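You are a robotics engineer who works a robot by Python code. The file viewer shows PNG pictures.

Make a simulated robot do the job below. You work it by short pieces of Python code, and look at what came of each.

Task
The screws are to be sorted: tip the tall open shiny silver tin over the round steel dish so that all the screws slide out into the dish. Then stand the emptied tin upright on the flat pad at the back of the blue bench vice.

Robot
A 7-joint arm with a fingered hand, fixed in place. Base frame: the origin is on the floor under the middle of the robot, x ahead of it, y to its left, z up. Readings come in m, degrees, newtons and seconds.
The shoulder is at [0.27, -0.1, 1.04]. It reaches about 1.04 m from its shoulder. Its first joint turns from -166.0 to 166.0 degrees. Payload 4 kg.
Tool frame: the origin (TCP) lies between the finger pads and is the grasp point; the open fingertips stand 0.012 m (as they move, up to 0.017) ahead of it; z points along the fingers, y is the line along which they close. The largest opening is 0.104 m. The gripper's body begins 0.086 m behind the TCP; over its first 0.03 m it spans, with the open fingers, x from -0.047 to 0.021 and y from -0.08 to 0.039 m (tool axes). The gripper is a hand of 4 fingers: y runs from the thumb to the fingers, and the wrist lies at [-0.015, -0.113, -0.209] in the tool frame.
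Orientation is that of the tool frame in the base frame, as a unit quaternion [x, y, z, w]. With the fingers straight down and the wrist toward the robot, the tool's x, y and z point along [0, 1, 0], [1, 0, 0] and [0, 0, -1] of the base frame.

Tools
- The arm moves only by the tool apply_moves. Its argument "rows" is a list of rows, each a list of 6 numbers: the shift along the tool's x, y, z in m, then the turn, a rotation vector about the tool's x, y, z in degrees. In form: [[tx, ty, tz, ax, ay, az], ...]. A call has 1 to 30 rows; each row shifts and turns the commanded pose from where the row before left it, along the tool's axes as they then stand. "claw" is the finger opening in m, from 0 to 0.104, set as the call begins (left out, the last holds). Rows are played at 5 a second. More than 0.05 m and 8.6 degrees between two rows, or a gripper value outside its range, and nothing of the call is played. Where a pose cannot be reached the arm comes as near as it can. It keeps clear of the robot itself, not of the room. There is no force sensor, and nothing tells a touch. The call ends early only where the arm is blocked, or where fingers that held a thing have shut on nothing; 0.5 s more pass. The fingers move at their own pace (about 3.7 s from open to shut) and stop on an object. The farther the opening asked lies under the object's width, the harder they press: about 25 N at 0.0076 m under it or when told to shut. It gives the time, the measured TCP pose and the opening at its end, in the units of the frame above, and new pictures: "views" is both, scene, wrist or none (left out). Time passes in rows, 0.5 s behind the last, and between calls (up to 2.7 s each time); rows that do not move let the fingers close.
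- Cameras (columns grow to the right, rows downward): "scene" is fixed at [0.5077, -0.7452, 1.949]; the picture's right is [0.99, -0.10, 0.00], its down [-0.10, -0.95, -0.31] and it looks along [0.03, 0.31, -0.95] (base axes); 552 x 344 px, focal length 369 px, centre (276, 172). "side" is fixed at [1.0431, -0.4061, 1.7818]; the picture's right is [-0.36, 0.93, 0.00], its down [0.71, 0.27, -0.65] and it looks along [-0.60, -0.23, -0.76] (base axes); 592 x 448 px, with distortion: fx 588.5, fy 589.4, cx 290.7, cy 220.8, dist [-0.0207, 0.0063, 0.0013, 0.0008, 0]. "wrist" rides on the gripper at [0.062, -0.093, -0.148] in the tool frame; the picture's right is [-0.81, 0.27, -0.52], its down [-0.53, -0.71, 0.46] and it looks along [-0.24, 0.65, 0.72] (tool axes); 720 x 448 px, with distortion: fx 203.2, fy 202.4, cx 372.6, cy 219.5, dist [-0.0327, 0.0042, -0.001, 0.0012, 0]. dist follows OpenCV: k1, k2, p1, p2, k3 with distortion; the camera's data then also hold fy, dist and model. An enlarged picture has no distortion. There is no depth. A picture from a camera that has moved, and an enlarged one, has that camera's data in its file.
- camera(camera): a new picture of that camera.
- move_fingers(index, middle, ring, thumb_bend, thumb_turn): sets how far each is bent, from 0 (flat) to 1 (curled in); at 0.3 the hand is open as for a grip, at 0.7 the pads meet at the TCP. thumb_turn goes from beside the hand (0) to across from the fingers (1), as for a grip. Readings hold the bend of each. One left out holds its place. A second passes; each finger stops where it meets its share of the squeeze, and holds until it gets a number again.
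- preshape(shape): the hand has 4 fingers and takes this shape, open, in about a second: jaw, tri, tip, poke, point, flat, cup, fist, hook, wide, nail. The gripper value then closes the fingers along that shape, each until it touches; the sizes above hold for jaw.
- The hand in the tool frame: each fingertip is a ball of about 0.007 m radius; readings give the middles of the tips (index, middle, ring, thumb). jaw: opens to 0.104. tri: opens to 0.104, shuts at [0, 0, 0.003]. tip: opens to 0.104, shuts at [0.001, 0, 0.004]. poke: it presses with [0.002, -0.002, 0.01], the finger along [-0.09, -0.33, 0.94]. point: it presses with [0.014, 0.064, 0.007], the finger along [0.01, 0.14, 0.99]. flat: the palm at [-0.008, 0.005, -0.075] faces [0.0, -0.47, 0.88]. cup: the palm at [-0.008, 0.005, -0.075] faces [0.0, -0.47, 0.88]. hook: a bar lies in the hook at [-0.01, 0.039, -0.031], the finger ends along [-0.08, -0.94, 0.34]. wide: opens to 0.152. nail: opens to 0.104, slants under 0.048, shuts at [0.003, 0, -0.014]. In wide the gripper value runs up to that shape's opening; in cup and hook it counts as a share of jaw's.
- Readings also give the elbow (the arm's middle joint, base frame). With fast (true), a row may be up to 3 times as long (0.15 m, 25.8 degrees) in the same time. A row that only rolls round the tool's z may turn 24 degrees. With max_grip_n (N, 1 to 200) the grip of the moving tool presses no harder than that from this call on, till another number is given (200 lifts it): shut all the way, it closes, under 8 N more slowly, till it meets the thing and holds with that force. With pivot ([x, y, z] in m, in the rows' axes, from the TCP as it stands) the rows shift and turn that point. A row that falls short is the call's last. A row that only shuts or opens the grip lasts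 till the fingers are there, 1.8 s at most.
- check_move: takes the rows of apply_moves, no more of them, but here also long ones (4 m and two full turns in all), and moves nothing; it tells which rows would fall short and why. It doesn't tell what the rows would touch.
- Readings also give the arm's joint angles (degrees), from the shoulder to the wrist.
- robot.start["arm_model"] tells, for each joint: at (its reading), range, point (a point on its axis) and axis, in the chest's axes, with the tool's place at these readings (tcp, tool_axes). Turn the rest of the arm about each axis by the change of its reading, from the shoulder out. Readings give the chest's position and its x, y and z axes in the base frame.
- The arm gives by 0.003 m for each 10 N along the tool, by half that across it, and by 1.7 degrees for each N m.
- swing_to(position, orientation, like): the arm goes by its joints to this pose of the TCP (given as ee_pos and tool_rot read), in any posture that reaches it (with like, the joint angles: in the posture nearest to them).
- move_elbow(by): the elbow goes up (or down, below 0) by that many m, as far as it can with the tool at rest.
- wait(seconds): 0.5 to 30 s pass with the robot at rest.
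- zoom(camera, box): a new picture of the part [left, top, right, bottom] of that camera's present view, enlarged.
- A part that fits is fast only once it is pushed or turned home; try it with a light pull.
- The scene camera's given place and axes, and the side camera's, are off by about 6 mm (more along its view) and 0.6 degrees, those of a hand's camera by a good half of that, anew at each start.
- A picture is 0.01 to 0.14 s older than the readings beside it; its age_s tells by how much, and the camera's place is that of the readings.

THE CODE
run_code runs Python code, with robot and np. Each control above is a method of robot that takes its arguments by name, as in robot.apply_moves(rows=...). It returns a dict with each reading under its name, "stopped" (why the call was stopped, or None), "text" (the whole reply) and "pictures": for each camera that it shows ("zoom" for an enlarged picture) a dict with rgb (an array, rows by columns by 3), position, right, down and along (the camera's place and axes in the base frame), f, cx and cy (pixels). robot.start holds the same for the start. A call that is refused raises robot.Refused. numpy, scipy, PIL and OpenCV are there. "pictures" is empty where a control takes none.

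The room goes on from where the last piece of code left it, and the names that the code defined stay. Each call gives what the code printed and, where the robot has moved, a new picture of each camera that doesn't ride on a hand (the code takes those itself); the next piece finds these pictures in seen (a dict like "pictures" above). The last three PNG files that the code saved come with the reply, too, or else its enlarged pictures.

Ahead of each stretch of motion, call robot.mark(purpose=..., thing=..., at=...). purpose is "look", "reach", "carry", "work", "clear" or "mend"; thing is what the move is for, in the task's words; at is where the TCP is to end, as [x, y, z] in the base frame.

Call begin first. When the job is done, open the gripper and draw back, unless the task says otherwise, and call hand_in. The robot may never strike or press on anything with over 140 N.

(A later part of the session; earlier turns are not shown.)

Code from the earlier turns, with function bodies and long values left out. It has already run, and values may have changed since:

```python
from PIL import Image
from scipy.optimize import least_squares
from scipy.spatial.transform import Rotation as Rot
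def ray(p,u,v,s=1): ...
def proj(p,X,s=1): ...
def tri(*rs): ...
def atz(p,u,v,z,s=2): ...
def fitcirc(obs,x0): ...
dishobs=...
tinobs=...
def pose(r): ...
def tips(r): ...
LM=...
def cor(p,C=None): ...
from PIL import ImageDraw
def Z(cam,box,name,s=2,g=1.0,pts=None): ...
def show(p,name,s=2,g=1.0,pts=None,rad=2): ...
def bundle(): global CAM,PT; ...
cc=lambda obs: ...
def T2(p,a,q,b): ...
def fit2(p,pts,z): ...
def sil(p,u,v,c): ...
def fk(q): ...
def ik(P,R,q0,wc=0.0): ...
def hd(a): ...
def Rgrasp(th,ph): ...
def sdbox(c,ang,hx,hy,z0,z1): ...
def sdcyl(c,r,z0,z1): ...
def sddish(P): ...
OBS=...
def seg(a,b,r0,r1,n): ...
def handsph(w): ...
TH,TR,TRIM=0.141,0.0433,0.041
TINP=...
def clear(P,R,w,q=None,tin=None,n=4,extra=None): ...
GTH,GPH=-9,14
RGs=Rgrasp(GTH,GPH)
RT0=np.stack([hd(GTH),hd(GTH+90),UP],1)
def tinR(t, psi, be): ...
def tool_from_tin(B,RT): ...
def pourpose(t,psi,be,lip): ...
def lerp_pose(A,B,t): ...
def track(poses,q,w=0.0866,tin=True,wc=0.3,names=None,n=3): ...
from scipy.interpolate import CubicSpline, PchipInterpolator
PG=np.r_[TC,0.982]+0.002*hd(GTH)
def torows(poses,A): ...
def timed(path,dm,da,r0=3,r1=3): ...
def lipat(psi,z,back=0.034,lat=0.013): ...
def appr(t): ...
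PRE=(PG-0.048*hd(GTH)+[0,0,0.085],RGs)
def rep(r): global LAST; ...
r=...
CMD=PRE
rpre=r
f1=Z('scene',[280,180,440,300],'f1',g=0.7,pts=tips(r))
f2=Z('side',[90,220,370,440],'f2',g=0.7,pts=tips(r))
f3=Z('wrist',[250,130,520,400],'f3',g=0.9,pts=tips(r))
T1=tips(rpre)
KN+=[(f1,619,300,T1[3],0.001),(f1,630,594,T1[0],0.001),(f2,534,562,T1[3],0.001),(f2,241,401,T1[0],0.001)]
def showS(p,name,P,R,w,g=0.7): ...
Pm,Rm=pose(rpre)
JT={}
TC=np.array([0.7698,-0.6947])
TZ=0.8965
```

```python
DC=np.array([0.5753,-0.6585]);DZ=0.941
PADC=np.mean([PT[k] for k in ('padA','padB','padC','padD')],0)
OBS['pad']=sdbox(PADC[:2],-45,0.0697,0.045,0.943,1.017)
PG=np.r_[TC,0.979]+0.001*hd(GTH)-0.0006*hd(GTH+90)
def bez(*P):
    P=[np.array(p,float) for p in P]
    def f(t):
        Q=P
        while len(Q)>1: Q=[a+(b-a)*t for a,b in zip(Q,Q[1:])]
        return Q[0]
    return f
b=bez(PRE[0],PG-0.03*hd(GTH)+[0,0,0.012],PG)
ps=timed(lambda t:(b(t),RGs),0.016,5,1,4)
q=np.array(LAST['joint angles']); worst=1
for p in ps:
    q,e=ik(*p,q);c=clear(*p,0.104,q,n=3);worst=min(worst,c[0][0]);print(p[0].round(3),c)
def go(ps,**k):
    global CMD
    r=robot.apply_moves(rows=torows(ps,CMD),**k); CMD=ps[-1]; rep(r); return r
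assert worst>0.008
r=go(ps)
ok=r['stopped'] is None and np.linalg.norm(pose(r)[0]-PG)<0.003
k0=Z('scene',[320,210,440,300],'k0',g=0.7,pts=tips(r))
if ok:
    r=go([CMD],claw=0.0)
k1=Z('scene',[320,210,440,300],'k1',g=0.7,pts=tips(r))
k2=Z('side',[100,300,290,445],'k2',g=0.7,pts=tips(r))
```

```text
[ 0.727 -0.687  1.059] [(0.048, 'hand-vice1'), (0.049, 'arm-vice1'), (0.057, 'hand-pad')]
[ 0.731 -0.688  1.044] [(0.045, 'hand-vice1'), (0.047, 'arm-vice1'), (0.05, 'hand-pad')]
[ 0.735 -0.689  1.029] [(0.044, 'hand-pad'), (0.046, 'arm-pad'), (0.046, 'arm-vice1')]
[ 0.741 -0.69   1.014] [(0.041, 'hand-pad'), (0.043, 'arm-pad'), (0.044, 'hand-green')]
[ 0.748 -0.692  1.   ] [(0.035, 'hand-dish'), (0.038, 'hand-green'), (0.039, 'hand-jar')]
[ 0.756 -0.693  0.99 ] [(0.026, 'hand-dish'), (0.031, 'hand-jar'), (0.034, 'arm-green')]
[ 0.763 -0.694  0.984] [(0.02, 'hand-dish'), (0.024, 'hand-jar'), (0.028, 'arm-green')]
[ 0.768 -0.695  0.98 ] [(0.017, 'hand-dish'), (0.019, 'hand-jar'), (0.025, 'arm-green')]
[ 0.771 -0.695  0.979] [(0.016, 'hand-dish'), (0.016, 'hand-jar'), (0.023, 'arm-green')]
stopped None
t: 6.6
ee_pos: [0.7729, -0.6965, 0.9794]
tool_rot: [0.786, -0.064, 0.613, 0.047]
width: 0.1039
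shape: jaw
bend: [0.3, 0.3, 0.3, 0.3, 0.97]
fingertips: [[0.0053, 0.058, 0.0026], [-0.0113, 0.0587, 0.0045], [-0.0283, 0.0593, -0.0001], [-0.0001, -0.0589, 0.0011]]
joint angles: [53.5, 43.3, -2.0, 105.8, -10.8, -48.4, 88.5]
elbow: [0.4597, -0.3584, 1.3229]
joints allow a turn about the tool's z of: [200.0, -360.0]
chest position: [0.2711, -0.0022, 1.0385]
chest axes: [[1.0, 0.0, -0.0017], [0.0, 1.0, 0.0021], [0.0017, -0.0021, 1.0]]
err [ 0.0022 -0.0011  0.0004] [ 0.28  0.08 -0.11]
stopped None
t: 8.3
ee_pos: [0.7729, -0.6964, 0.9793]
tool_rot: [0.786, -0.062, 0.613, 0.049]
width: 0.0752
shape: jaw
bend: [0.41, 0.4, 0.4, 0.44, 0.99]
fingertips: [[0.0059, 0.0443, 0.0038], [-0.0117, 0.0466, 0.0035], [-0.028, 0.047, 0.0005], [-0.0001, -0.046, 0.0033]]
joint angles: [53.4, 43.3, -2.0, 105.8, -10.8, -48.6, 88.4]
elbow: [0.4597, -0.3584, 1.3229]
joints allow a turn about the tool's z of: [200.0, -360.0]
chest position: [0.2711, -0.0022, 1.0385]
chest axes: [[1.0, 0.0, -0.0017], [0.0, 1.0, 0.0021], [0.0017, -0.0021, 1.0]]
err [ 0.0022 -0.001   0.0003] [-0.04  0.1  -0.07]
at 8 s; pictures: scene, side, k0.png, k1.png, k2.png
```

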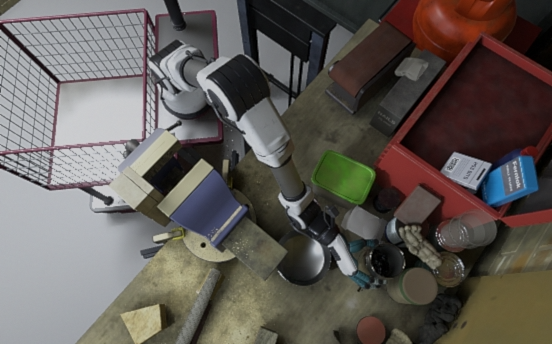

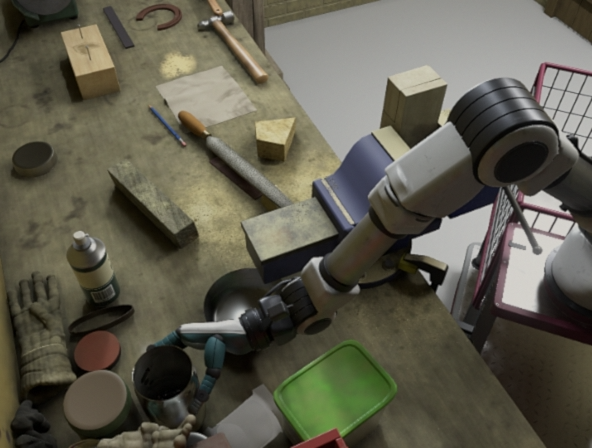

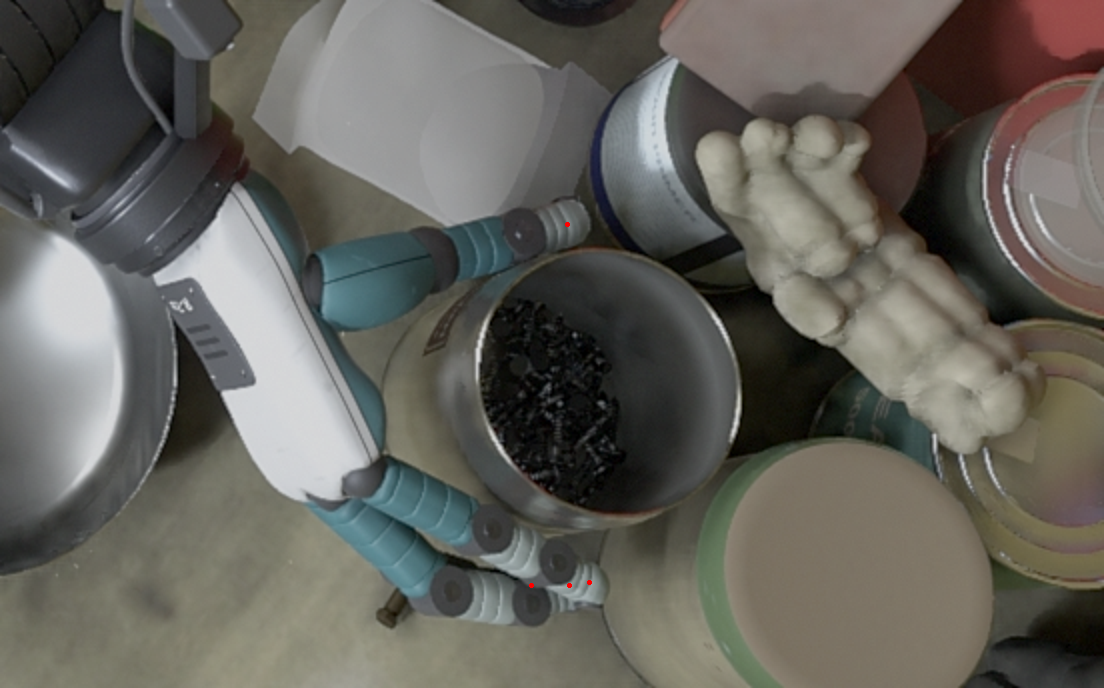

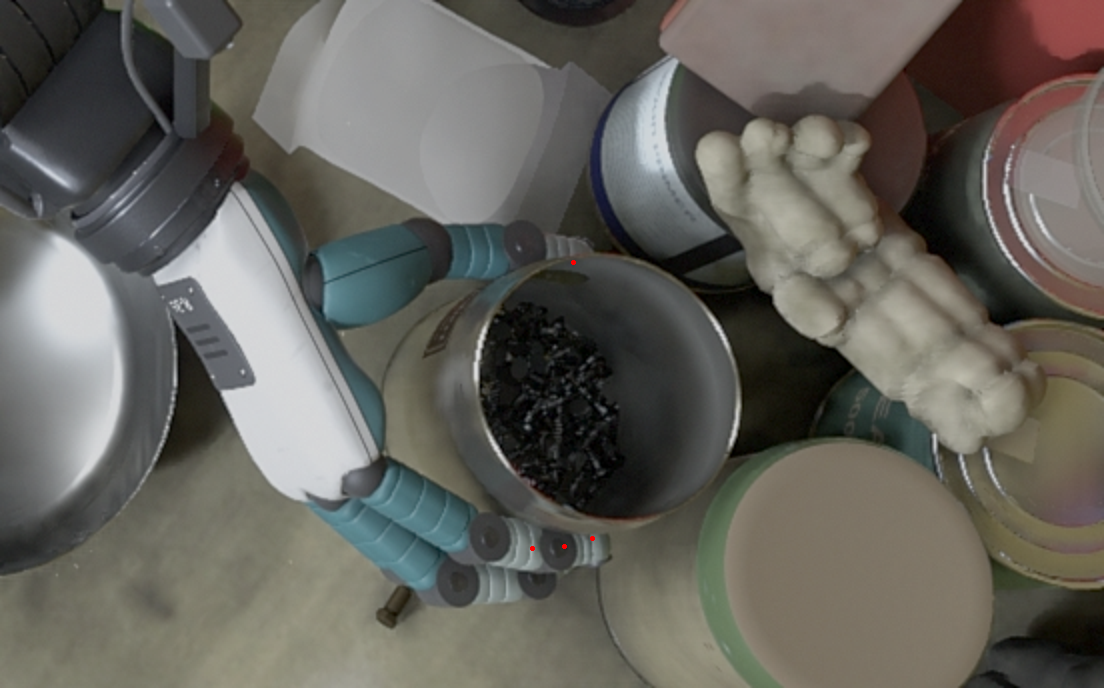

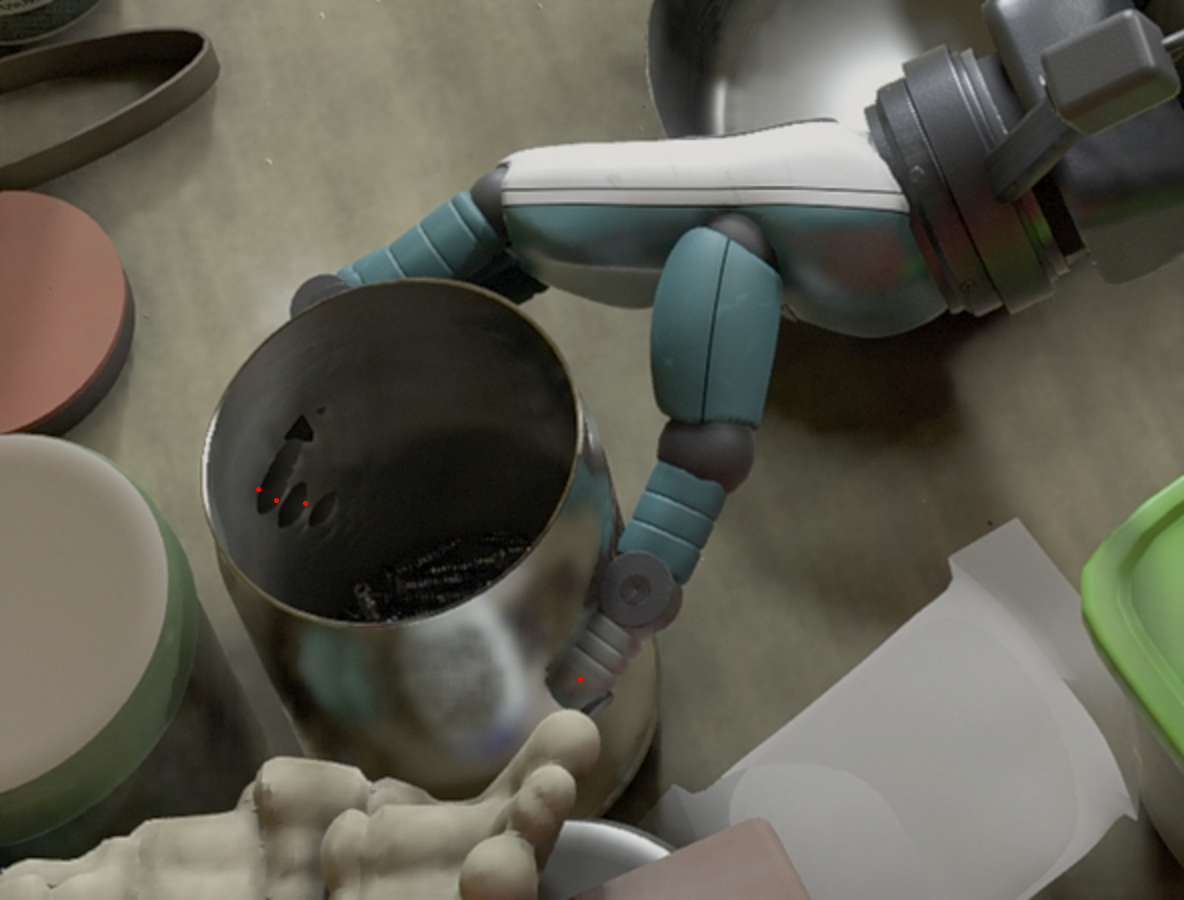

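```python
rgr=LAST; Pg,Rg=pose(rgr)
k3=Z('wrist',[250,130,520,400],'k3',g=0.9)
rim1=[(k1,[(477,365),(500,292),(590,253),(680,282),(738,395),(700,487),(615,521),(535,487),(490,428)],2),(k2,[(202,470),(230,380),(320,305),(430,279),(530,318),(582,420),(550,530),(460,600),(360,625),(270,598),(215,535)],2)]
print('rim now',fitcirc(cc(rim1),[0.8,-0.7,1.0,0.05]),'before',fitcirc(cc(tinobs),[0.8,-0.7,1.0,0.05]))
TIN=(Rg.T@(np.r_[TC+[0,-0.0005],TZ]-Pg),Rg.T@RT0)
OBS['green']=sdbox([0.702,-0.470],-33.5,0.078,0.055,0.9,1.018)
tk=[80,95,110,130,152]
fpsi=PchipInterpolator(tk,[88,95,101,105,106]);fbe=PchipInterpolator(tk,[124,112,98,76,58]);fz=PchipInterpolator(tk,[0.988,0.963,0.949,0.947,0.956])
fback=PchipInterpolator(tk,[0.026,0.028,0.03,0.03,0.036]);flat=PchipInterpolator(tk,[0.008,0.008,0.009,0.011,0.014])
def pour(t): return pourpose(t,float(fpsi(t)),float(fbe(t)),lipat(float(fpsi(t)),float(fz(t)),float(fback(t)),float(flat(t))))
CMD=(Pg,Rg); E=pour(80)
bc=bez(Pg,Pg+[-0.012,0.006,0.055],[0.70,-0.715,1.052],E[0])
def sm(t,a,b): x=np.clip((t-a)/(b-a),0,1); return x*x*(3-2*x)
def carry(t):
    x=np.clip((t-0.25)/0.75,0,1); return bc(t),lerp_pose((Pg,Rg),E,x**1.7)[1]
ps1=timed(carry,0.02,6,3,3)
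def ikfix(P,R,q0,j3):
    def res(q):
        p,r,_=fk(q); return np.r_[(p-P)*1000,Rot.from_matrix(r@R.T).as_rotvec()*300,(q-q0)*0.005,(q[2]-j3)*0.1]
    o=least_squares(res,q0); return o.x
q=np.array(LAST['joint angles']);q2=q
for p in ps1+[pour(t) for t in range(86,153,6)]:
    q,e=ik(*p,q);q2=ikfix(*p,q2,-2);a=p[1]@TIN[1][:,2]
    print(round(np.degrees(np.arccos(min(1,a[2])))),p[0].round(3),q.round(0),q2[4:].round(0),clear(*p,0.08,q,TIN,n=3))
print(robot.check_move(rows=torows(ps1[1::2]+[pour(t) for t in range(80,153,6)],CMD))['text'])
```

```text
rim now (array([ 0.7697, -0.6956,  1.0384,  0.041 ]), np.float64(0.0016985085734259678)) before (array([ 0.7703, -0.6945,  1.0376,  0.0411]), np.float64(0.0011200427292029982))
0 [ 0.772 -0.696  0.984] [ 53.  44.  -2. 105. -11. -48.  89.] [-11. -48.  89.] [(0.003, 'tin-bag'), (0.005, 'tin-jar'), (0.005, 'tin-table')]
0 [ 0.769 -0.696  0.993] [ 54.  42.  -2. 105. -11. -47.  89.] [-11. -47.  89.] [(0.001, 'tin-bag'), (0.007, 'tin-jar'), (0.014, 'tin-table')]
0 [ 0.762 -0.696  1.005] [ 54.  41.  -2. 106. -12. -47.  90.] [-12. -47.  90.] [(0.003, 'tin-bag'), (0.012, 'tin-jar'), (0.025, 'hand-jar')]
1 [ 0.748 -0.699  1.018] [ 56.  39.  -2. 107. -15. -46.  90.] [-15. -46.  90.] [(0.012, 'tin-bag'), (0.021, 'tin-jar'), (0.037, 'hand-jar')]
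5 [ 0.736 -0.702  1.026] [ 57.  38.  -3. 107. -21. -47.  90.] [-20. -47.  89.] [(0.027, 'hand-pad'), (0.028, 'tin-bag'), (0.029, 'arm-pad')]
10 [ 0.724 -0.706  1.03 ] [ 59.  38.  -4. 107. -26. -49.  89.] [-26. -48.  88.] [(0.014, 'hand-pad'), (0.016, 'arm-pad'), (0.029, 'arm-vice1')]
14 [ 0.714 -0.709  1.032] [ 60.  38.  -5. 106. -31. -51.  87.] [-31. -50.  86.] [(0.006, 'hand-pad'), (0.008, 'arm-pad'), (0.023, 'arm-vice1')]
19 [ 0.704 -0.712  1.034] [ 61.  38.  -6. 106. -36. -52.  86.] [-36. -51.  84.] [(0.002, 'hand-pad'), (0.004, 'arm-pad'), (0.021, 'arm-vice1')]
24 [ 0.695 -0.715  1.035] [ 62.  38.  -7. 105. -41. -54.  84.] [-41. -52.  82.] [(0.003, 'hand-pad'), (0.006, 'arm-pad'), (0.02, 'tin-dish')]
29 [ 0.686 -0.718  1.035] [ 63.  39.  -8. 103. -45. -56.  83.] [-46. -53.  80.] [(0.006, 'hand-pad'), (0.009, 'arm-pad'), (0.019, 'tin-dish')]
33 [ 0.676 -0.72   1.035] [ 63.  39.  -9. 102. -49. -57.  81.] [-51. -55.  78.] [(0.009, 'hand-pad'), (0.012, 'arm-pad'), (0.019, 'tin-dish')]
38 [ 0.667 -0.723  1.034] [ 64.  40. -11. 101. -54. -59.  79.] [-55. -56.  76.] [(0.012, 'hand-pad'), (0.016, 'arm-pad'), (0.021, 'tin-dish')]
43 [ 0.658 -0.726  1.033] [ 65.  40. -12.  99. -58. -61.  77.] [-60. -57.  74.] [(0.015, 'hand-pad'), (0.019, 'arm-pad'), (0.025, 'tin-dish')]
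47 [ 0.649 -0.729  1.032] [ 65.  40. -13.  98. -61. -63.  75.] [-64. -58.  72.] [(0.019, 'hand-pad'), (0.024, 'arm-pad'), (0.029, 'tin-dish')]
52 [ 0.64  -0.732  1.03 ] [ 66.  41. -14.  96. -65. -64.  73.] [-68. -59.  70.] [(0.022, 'hand-pad'), (0.029, 'arm-pad'), (0.033, 'tin-dish')]
56 [ 0.631 -0.734  1.029] [ 66.  41. -15.  94. -68. -66.  70.] [-73. -59.  68.] [(0.025, 'hand-pad'), (0.036, 'arm-pad'), (0.036, 'tin-dish')]
61 [ 0.622 -0.737  1.027] [ 66.  42. -16.  93. -71. -67.  68.] [-77. -60.  66.] [(0.028, 'hand-pad'), (0.038, 'tin-dish'), (0.043, 'arm-vice1')]
65 [ 0.614 -0.74   1.025] [ 67.  42. -17.  91. -75. -69.  65.] [-80. -61.  63.] [(0.031, 'hand-pad'), (0.039, 'tin-dish'), (0.047, 'arm-vice1')]
70 [ 0.605 -0.742  1.022] [ 67.  43. -18.  90. -77. -70.  62.] [-84. -62.  61.] [(0.035, 'hand-pad'), (0.04, 'tin-dish'), (0.044, 'hand-dish')]
74 [ 0.596 -0.745  1.02 ] [ 67.  43. -19.  88. -80. -71.  59.] [-88. -63.  58.] [(0.038, 'tin-dish'), (0.039, 'hand-pad'), (0.042, 'hand-dish')]
77 [ 0.589 -0.747  1.018] [ 67.  43. -20.  87. -82. -72.  57.] [-91. -63.  56.] [(0.037, 'tin-pad'), (0.038, 'tin-dish'), (0.039, 'hand-pad')]
79 [ 0.585 -0.748  1.017] [ 67.  43. -20.  87. -84. -73.  55.] [-92. -64.  55.] [(0.034, 'tin-pad'), (0.036, 'tin-dish'), (0.038, 'hand-pad')]
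80 [ 0.583 -0.749  1.016] [ 67.  44. -21.  86. -84. -73.  55.] [-93. -64.  54.] [(0.033, 'tin-pad'), (0.036, 'tin-dish'), (0.037, 'hand-pad')]
86 [ 0.587 -0.746  1.011] [ 65.  43. -22.  86. -87. -71.  49.] [-97. -62.  50.] [(0.031, 'tin-dish'), (0.033, 'tin-pad'), (0.039, 'hand-pad')]
92 [ 0.591 -0.742  1.007] [ 63.  42. -23.  87. -90. -69.  44.] [-100.  -59.   45.] [(0.025, 'tin-dish'), (0.033, 'tin-pad'), (0.04, 'hand-dish')]
98 [ 0.594 -0.738  1.005] [ 60.  40. -24.  89. -91. -65.  38.] [-102.  -55.   39.] [(0.022, 'tin-dish'), (0.032, 'tin-pad'), (0.039, 'hand-pad')]
104 [ 0.597 -0.733  1.004] [ 58.  38. -25.  92. -92. -60.  31.] [-103.  -49.   33.] [(0.02, 'tin-dish'), (0.03, 'tin-pad'), (0.038, 'hand-pad')]
110 [ 0.599 -0.727  1.005] [ 54.  36. -26.  96. -91. -54.  24.] [-101.  -43.   25.] [(0.021, 'tin-dish'), (0.028, 'tin-pad'), (0.037, 'hand-pad')]
116 [ 0.6   -0.72   1.007] [ 50.  33. -27. 100. -89. -46.  16.] [-98. -35.  17.] [(0.024, 'tin-dish'), (0.024, 'tin-pad'), (0.036, 'hand-pad')]
122 [ 0.6   -0.714  1.01 ] [ 46.  30. -28. 105. -82. -37.   5.] [-88. -26.   4.] [(0.02, 'tin-pad'), (0.026, 'tin-dish'), (0.029, 'hand-vice1')]
128 [ 0.599 -0.707  1.013] [ 40.  29. -32. 110. -69. -31. -10.] [-66. -19. -21.] [(0.016, 'tin-pad'), (0.02, 'hand-vice1'), (0.029, 'hand-pad')]
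134 [ 0.598 -0.7    1.015] [ 29.  30. -41. 114. -50. -30. -26.] [-31. -18. -57.] [(0.014, 'tin-pad'), (0.018, 'hand-vice1'), (0.024, 'hand-pad')]
140 [ 0.597 -0.694  1.018] [ 18.  34. -52. 117. -34. -32. -37.] [ -3. -24. -85.] [(0.013, 'tin-pad'), (0.023, 'hand-pad'), (0.029, 'hand-vice1')]
146 [ 0.597 -0.689  1.022] [  9.  40. -60. 120. -20. -35. -43.] [ 13. -33. -99.] [(0.013, 'tin-pad'), (0.022, 'hand-pad'), (0.032, 'tin-dish')]
152 [ 0.596 -0.684  1.025] [  3.  47. -66. 122.  -9. -38. -46.] [  21.  -43. -106.] [(0.014, 'tin-pad'), (0.021, 'hand-pad'), (0.032, 'tin-dish')]
every row is in reach
fingertips at the last pose, as now bent (base frame): [[0.634, -0.695, 1.007], [0.638, -0.699, 1.023], [0.644, -0.699, 1.039], [0.549, -0.676, 1.035]]
at 8 s; pictures: scene, side, k3.png
```

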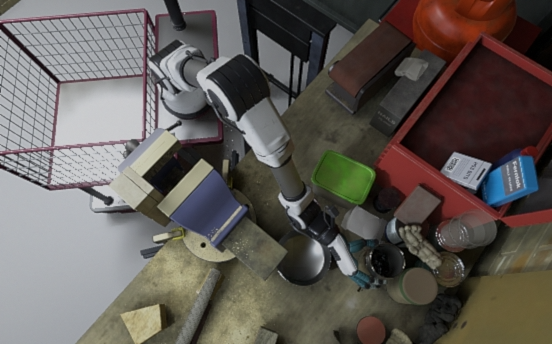

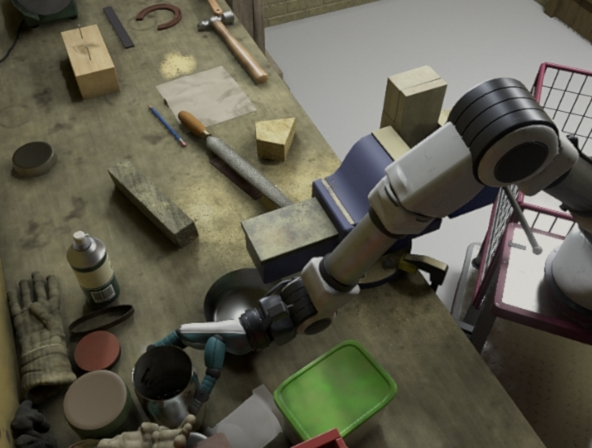

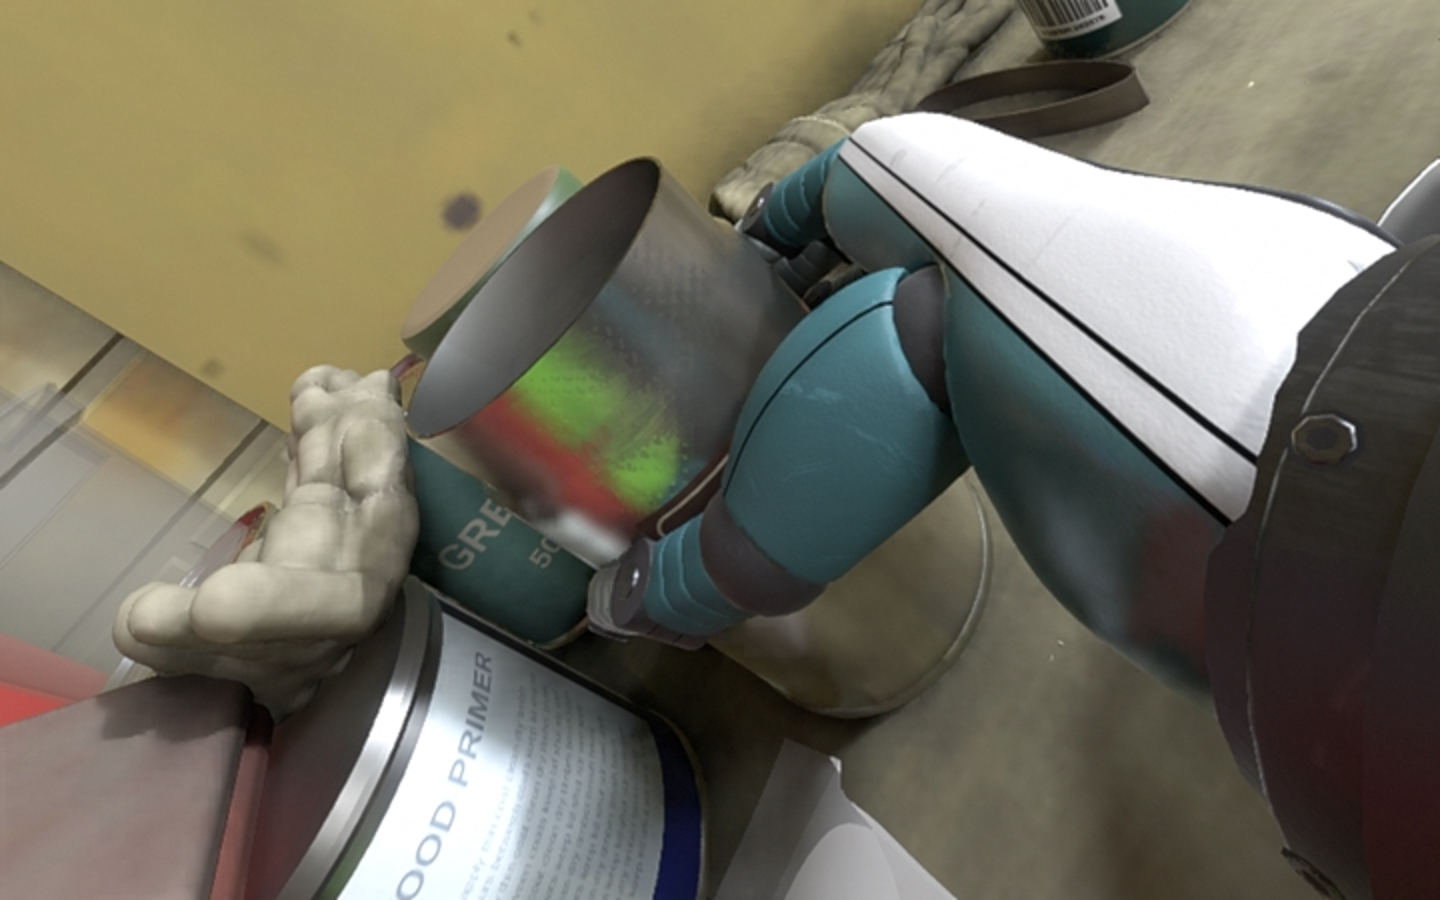

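```python
bc=bez(Pg,Pg+[-0.012,0.002,0.09],[0.69,-0.72,1.105],E[0])
def carry(t):
    x=np.clip((t-0.2)/0.8,0,1); return bc(t),lerp_pose((Pg,Rg),E,x**1.5)[1]
ps1=timed(carry,0.022,6.5,3,3);print(len(ps1))
q=np.array(LAST['joint angles']);worst=1
for i,p in enumerate(ps1):
    q,e=ik(*p,q);c=clear(*p,0.08,q,TIN,n=3)
    if i>3: worst=min(worst,c[0][0])
    print(p[0].round(3),c)
assert worst>0.02
robot.mark(purpose='carry',thing='tall open shiny silver tin',at=[float(x) for x in E[0]])
r=go(ps1)
def tinpts(r,T=None):
    T=T or TIN;P,R=pose(r);X=np.r_[TINP[:36],TINP[-36:]];return P+(T[0]+X@T[1].T)@R.T
m1=Z('scene',[235,215,385,335],'m1',g=0.7,pts=tinpts(r))
m2=Z('side',[100,170,340,360],'m2',g=0.7,pts=tinpts(r))
m3=Z('wrist',[250,130,520,400],'m3',g=0.9,pts=tinpts(r))
```

```text
22
[ 0.772 -0.696  0.985] [(0.003, 'tin-bag'), (0.004, 'tin-jar'), (0.005, 'tin-table')]
[ 0.77  -0.696  0.995] [(0.002, 'tin-bag'), (0.006, 'tin-jar'), (0.016, 'tin-table')]
[ 0.766 -0.697  1.01 ] [(0.003, 'tin-bag'), (0.008, 'tin-jar'), (0.021, 'hand-jar')]
[ 0.757 -0.699  1.029] [(0.007, 'tin-bag'), (0.014, 'tin-jar'), (0.029, 'hand-jar')]
[ 0.746 -0.702  1.045] [(0.021, 'tin-jar'), (0.025, 'tin-bag'), (0.039, 'hand-jar')]
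[ 0.735 -0.705  1.054] [(0.029, 'tin-jar'), (0.039, 'hand-pad'), (0.041, 'arm-pad')]
[ 0.724 -0.708  1.061] [(0.035, 'hand-pad'), (0.037, 'arm-pad'), (0.038, 'tin-jar')]
[ 0.714 -0.711  1.065] [(0.034, 'hand-pad'), (0.036, 'arm-pad'), (0.046, 'arm-vice1')]
[ 0.703 -0.714  1.067] [(0.036, 'hand-pad'), (0.039, 'arm-pad'), (0.047, 'hand-vice1')]
[ 0.692 -0.717  1.067] [(0.039, 'hand-pad'), (0.042, 'arm-pad'), (0.047, 'tin-dish')]
[ 0.682 -0.72   1.067] [(0.042, 'hand-pad'), (0.045, 'arm-pad'), (0.046, 'tin-dish')]
[ 0.671 -0.724  1.065] [(0.045, 'hand-pad'), (0.047, 'tin-dish'), (0.048, 'arm-pad')]
[ 0.661 -0.727  1.062] [(0.047, 'hand-pad'), (0.048, 'tin-dish'), (0.051, 'arm-pad')]
[ 0.65  -0.73   1.058] [(0.048, 'hand-pad'), (0.051, 'tin-dish'), (0.053, 'arm-pad')]
[ 0.64  -0.733  1.054] [(0.048, 'hand-pad'), (0.054, 'tin-dish'), (0.055, 'hand-vice1')]
[ 0.63  -0.736  1.049] [(0.048, 'hand-pad'), (0.055, 'tin-dish'), (0.056, 'hand-vice1')]
[ 0.619 -0.739  1.042] [(0.047, 'hand-pad'), (0.054, 'tin-dish'), (0.055, 'tin-spray')]
[ 0.609 -0.742  1.036] [(0.047, 'hand-pad'), (0.051, 'tin-dish'), (0.052, 'tin-spray')]
[ 0.598 -0.745  1.028] [(0.045, 'tin-pad'), (0.046, 'hand-pad'), (0.046, 'tin-dish')]
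[ 0.59  -0.747  1.022] [(0.039, 'tin-pad'), (0.042, 'hand-pad'), (0.042, 'tin-dish')]
[ 0.585 -0.748  1.018] [(0.035, 'tin-pad'), (0.038, 'tin-dish'), (0.039, 'hand-pad')]
[ 0.583 -0.749  1.016] [(0.033, 'tin-pad'), (0.036, 'tin-dish'), (0.037, 'hand-pad')]
stopped None
t: 13.2
ee_pos: [0.58, -0.7479, 1.0166]
tool_rot: [0.729, 0.621, 0.176, 0.23]
width: 0.0755
shape: jaw
bend: [0.41, 0.41, 0.4, 0.44, 0.98]
fingertips: [[0.0059, 0.0443, 0.0038], [-0.0117, 0.0466, 0.0035], [-0.0267, 0.0459, 0.0001], [0.001, -0.0465, 0.0034]]
joint angles: [69.1, 42.5, -18.2, 87.0, -85.7, -72.2, 54.2]
elbow: [0.3708, -0.4018, 1.3268]
joints allow a turn about the tool's z of: [80.0, -280.0]
chest position: [0.2709, -0.003, 1.0396]
chest axes: [[1.0, 0.0, -0.0015], [0.0, 1.0, 0.0025], [0.0015, -0.0025, 1.0]]
err [-0.0025  0.0009  0.0006] [ 0.08 -0.12  0.15]
at 14 s; pictures: scene, side, m1.png, m2.png, m3.png
```

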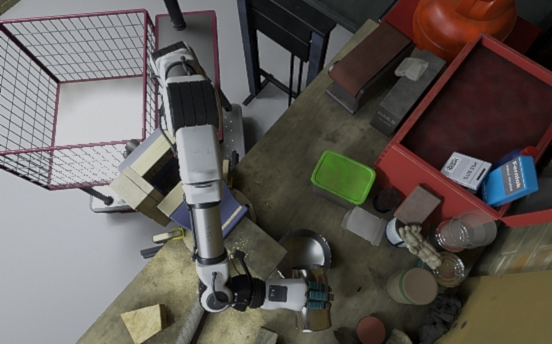

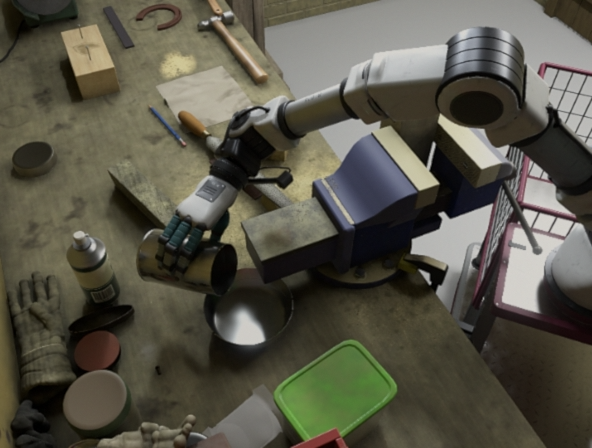

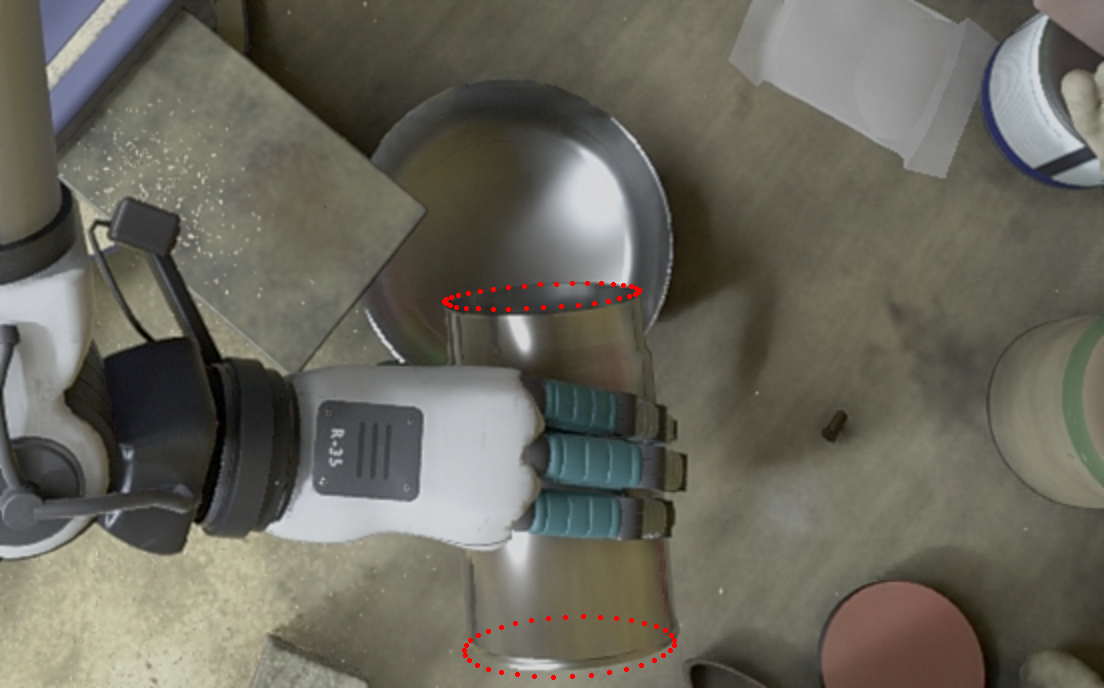

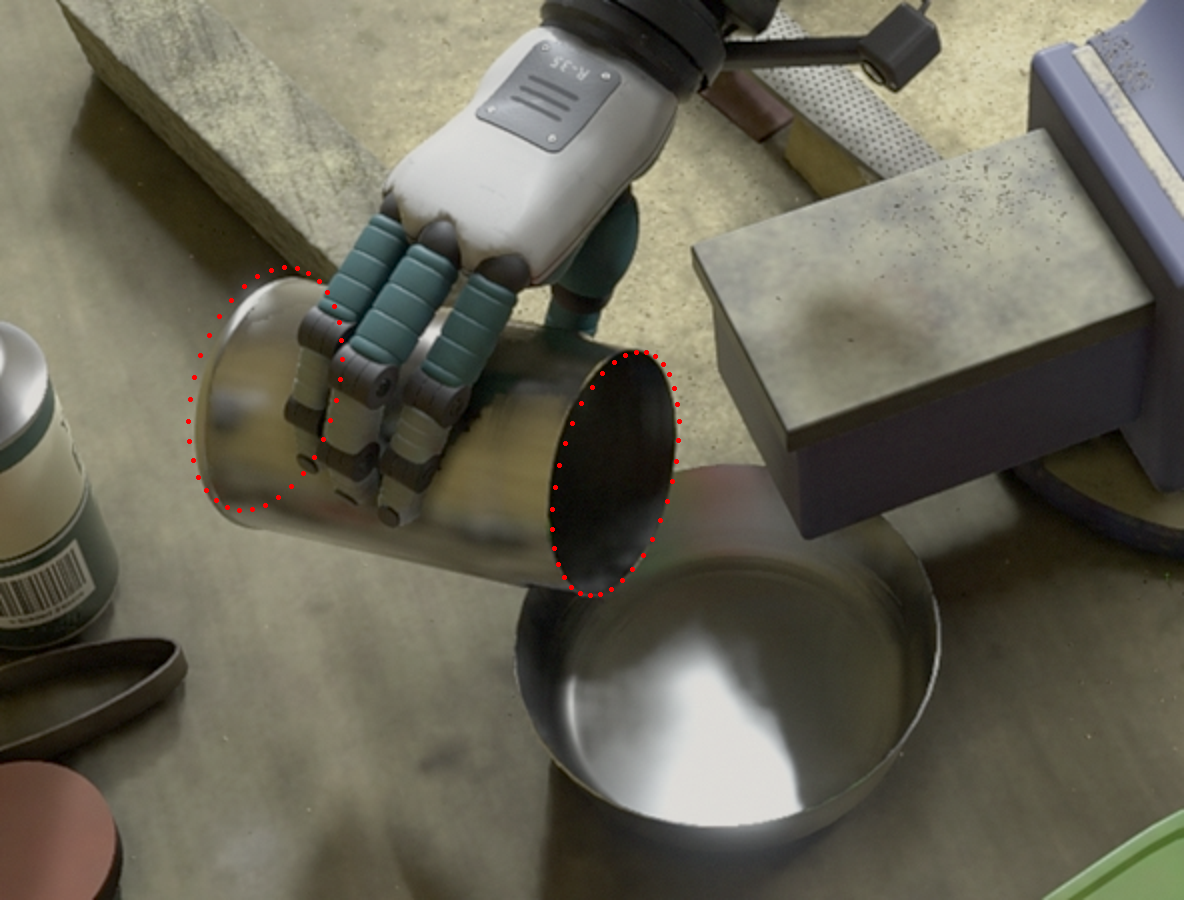

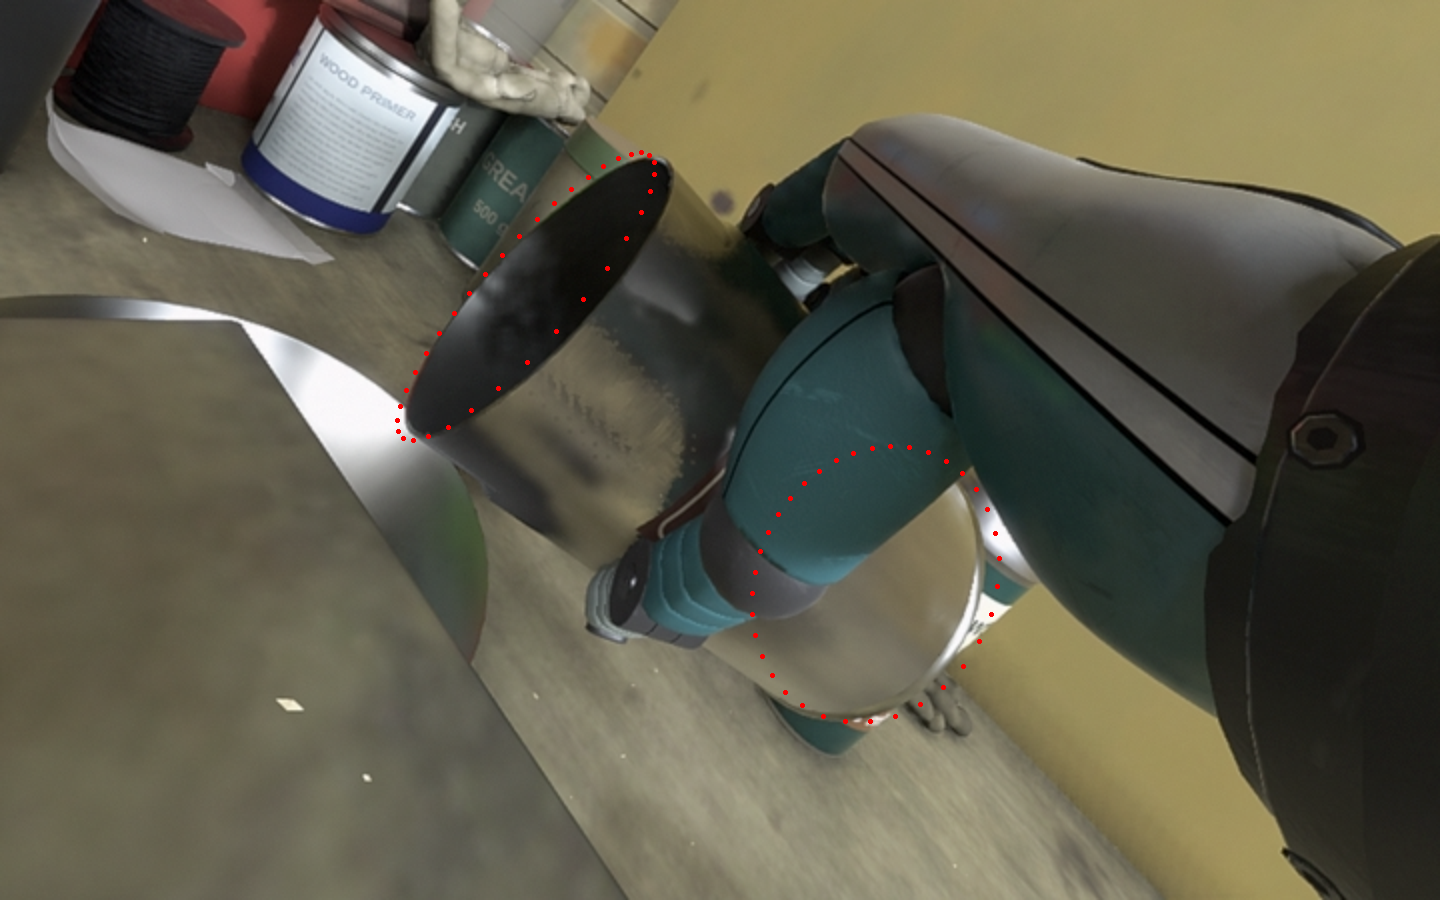

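```python
CMD=pose(LAST)
ts=[81.5,84,87,90,93,96,98.5,101,103,105]+list(np.arange(106.5,124.6,1.5))+[125.5,126]
ps2=[pour(t) for t in ts]
rw=np.array(torows(ps2,CMD));print(len(rw),np.linalg.norm(rw[:,:3],axis=1).max(),np.linalg.norm(rw[:,3:],axis=1).max())
ck=robot.check_move(rows=rw.tolist())['text'];print(ck);assert ck.startswith('every row')
robot.mark(purpose='work',thing='tip the tin over the round steel dish',at=[float(x) for x in pour(152)[0]])
r=go(ps2)
m1=Z('scene',[235,205,385,325],'m1',g=0.7,pts=tinpts(r))
m2=Z('side',[130,200,350,380],'m2',g=0.7,pts=tinpts(r))
m3=Z('wrist',[250,130,520,400],'m3',g=0.8)
```

```text
25 0.004199936899386358 4.1349468621029
every row is in reach
fingertips at the last pose, as now bent (base frame): [[0.643, -0.702, 0.997], [0.646, -0.712, 1.01], [0.65, -0.718, 1.025], [0.554, -0.718, 1.014]]
stopped None
t: 19.1
ee_pos: [0.5999, -0.7091, 1.0104]
tool_rot: [0.567, 0.704, -0.324, 0.28]
width: 0.0738
shape: jaw
bend: [0.41, 0.4, 0.4, 0.45, 0.99]
fingertips: [[0.0059, 0.0443, 0.0038], [-0.0117, 0.0466, 0.0035], [-0.0271, 0.0471, -0.0001], [-0.0001, -0.0465, 0.003]]
joint angles: [45.7, 27.6, -25.4, 108.4, -74.6, -30.2, -5.1]
elbow: [0.4176, -0.2776, 1.3977]
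joints allow a turn about the tool's z of: [360.0, -270.0]
chest position: [0.271, -0.0025, 1.0396]
chest axes: [[1.0, 0.0, -0.0016], [0.0, 1.0, 0.002], [0.0016, -0.002, 1.0]]
err [ 0.0005 -0.0001 -0.0014] [ 0.26 -0.01 -0.24]
at 19 s; pictures: scene, side, m1.png, m2.png, m3.png
```

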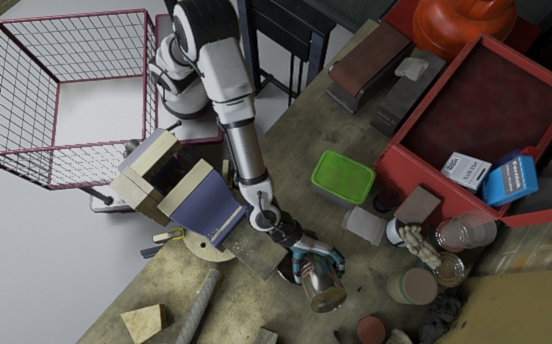

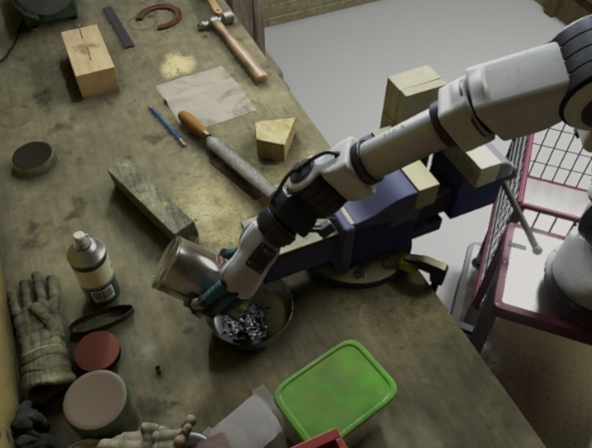

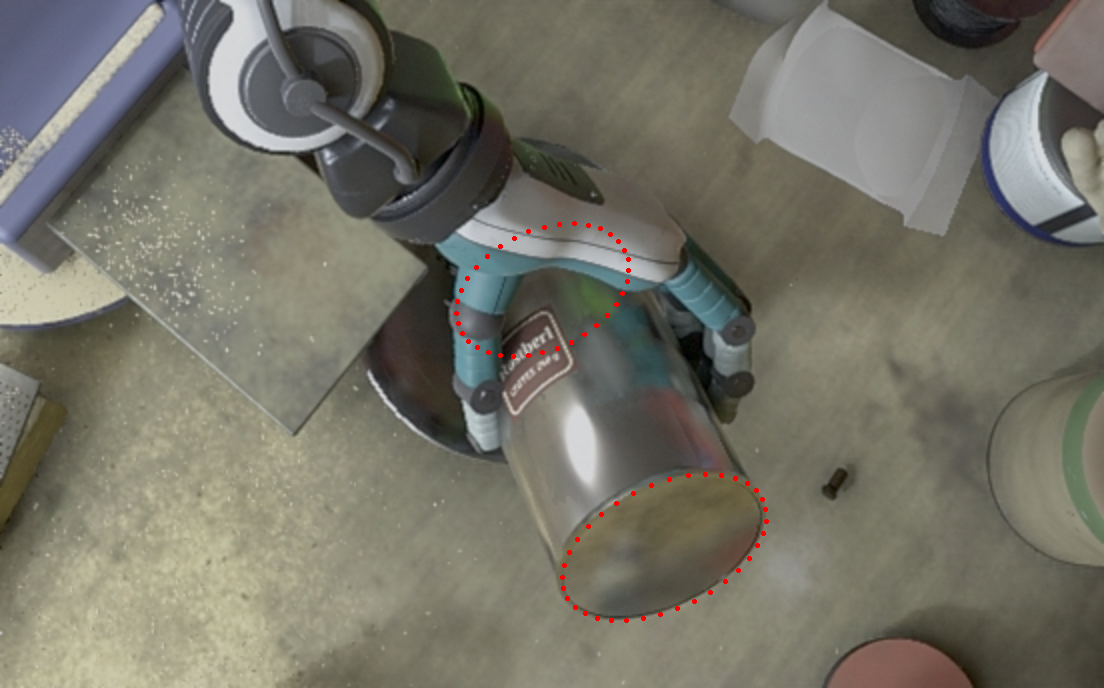

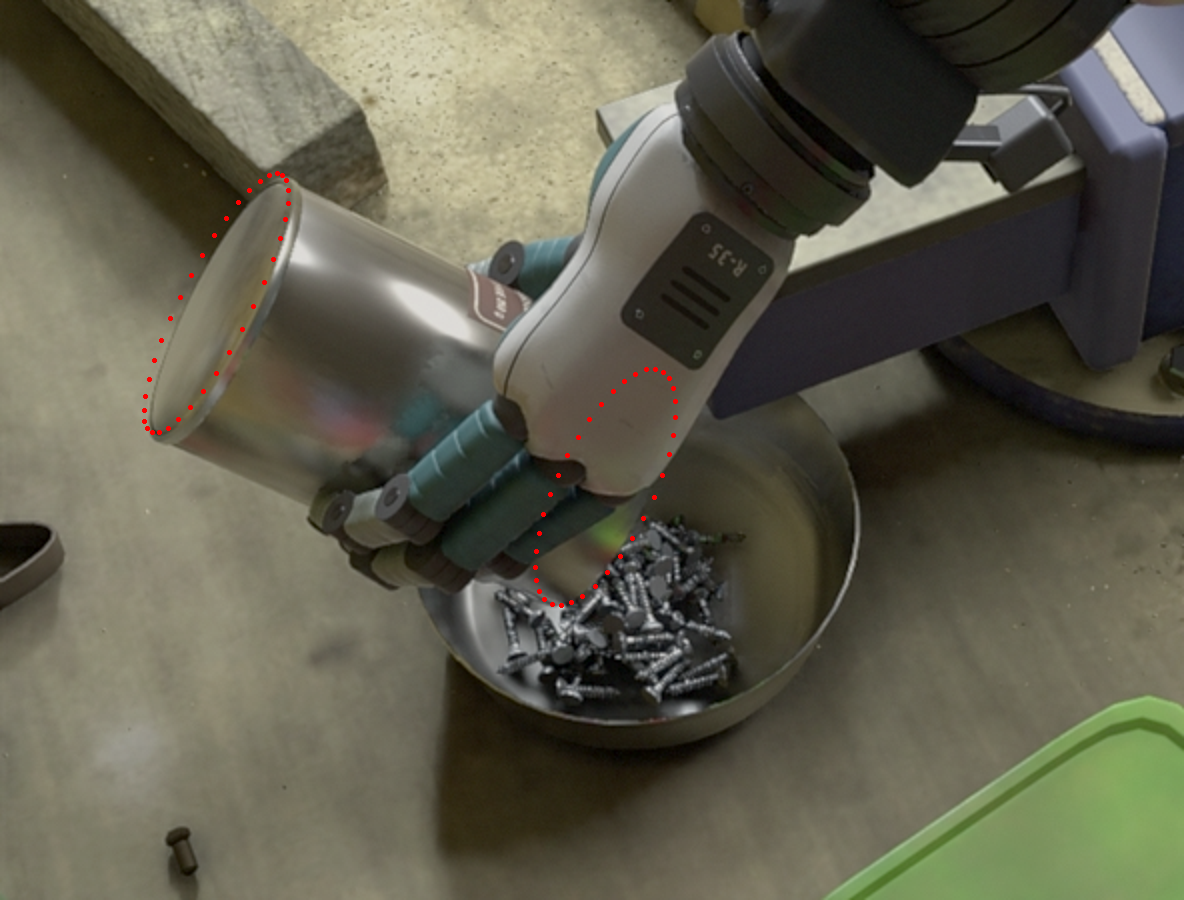

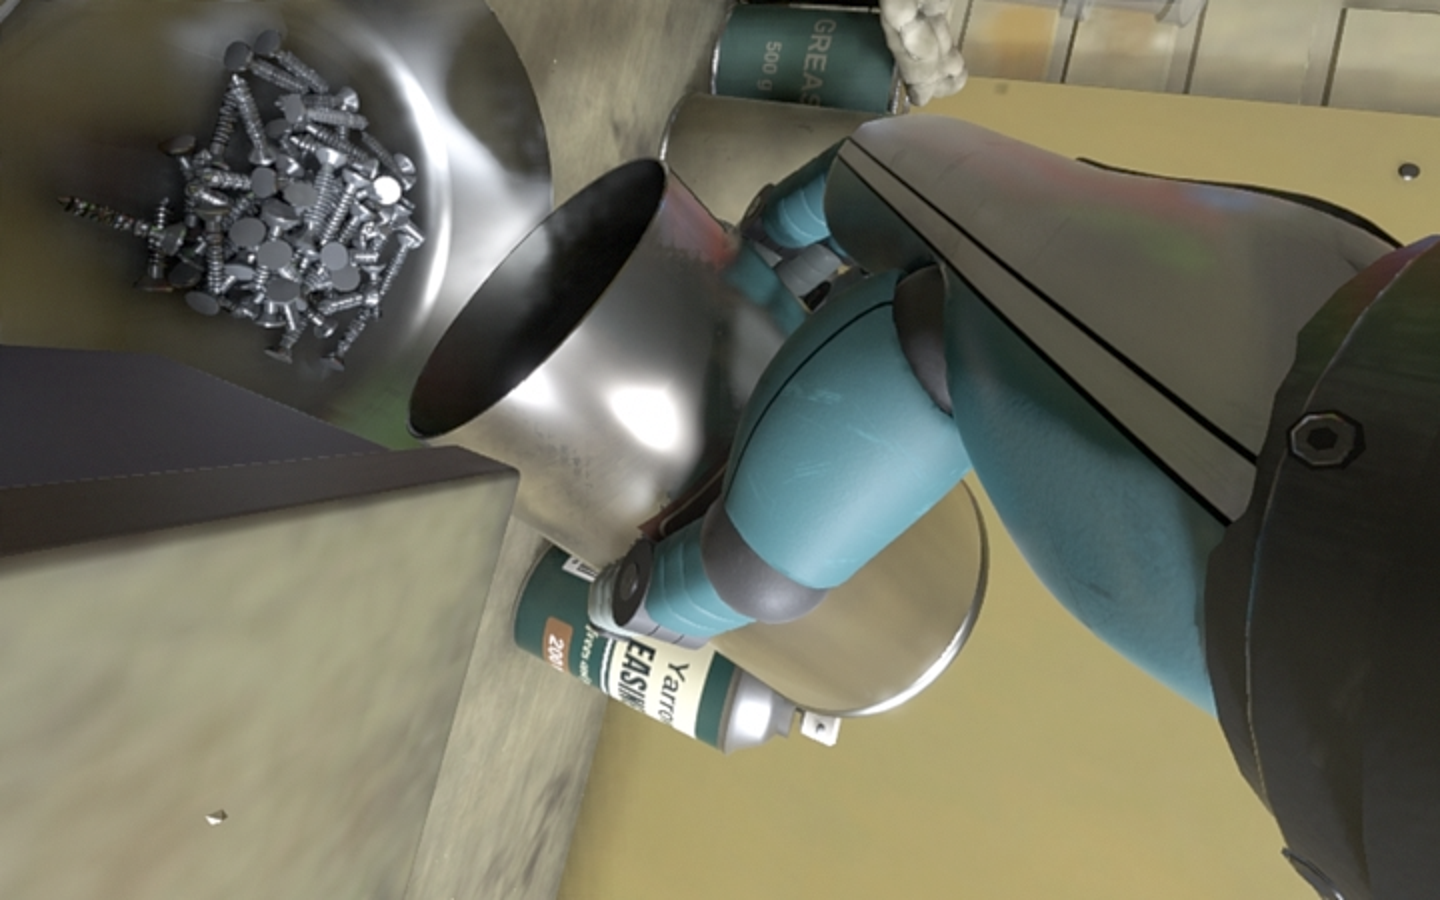

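```python
n0=Z('side',[200,285,300,360],'n0',g=0.7)
ts=[127.5,130,133,136,139,142,144.5,146]
ps3=[pour(t) for t in ts]
rw=np.array(torows(ps3,CMD));print(len(rw),np.linalg.norm(rw[:,:3],axis=1).max(),np.linalg.norm(rw[:,3:],axis=1).max())
ck=robot.check_move(rows=rw.tolist())['text'];print(ck);assert ck.startswith('every row')
r=go(ps3)
m2=Z('side',[130,200,350,380],'m2',g=0.7,pts=tinpts(r))
m3=Z('wrist',[190,130,460,400],'m3',g=0.7)
```

```text
8 0.0036129629657258213 3.9966907377522047
every row is in reach
fingertips at the last pose, as now bent (base frame): [[0.638, -0.696, 1.002], [0.643, -0.702, 1.017], [0.648, -0.703, 1.033], [0.552, -0.685, 1.032]]
stopped None
t: 21.6
ee_pos: [0.5966, -0.6891, 1.0212]
tool_rot: [0.548, 0.582, -0.514, 0.311]
width: 0.0734
shape: jaw
bend: [0.41, 0.4, 0.4, 0.46, 0.99]
fingertips: [[0.0059, 0.0443, 0.0038], [-0.0117, 0.0466, 0.0035], [-0.0274, 0.0454, -0.0008], [-0.0001, -0.0465, 0.003]]
joint angles: [14.3, 35.1, -52.2, 120.1, -14.2, -33.3, -54.3]
elbow: [0.5163, -0.1944, 1.3727]
joints allow a turn about the tool's z of: [360.0, -210.0]
chest position: [0.2721, -0.0027, 1.0393]
chest axes: [[1.0, 0.0001, -0.0017], [-0.0001, 1.0, 0.0017], [0.0017, -0.0017, 1.0]]
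err [ 0.     -0.0005 -0.0004] [-0.07 -0.16 -0.13]
at 22 s; pictures: scene, side, n0.png, m2.png, m3.png
```

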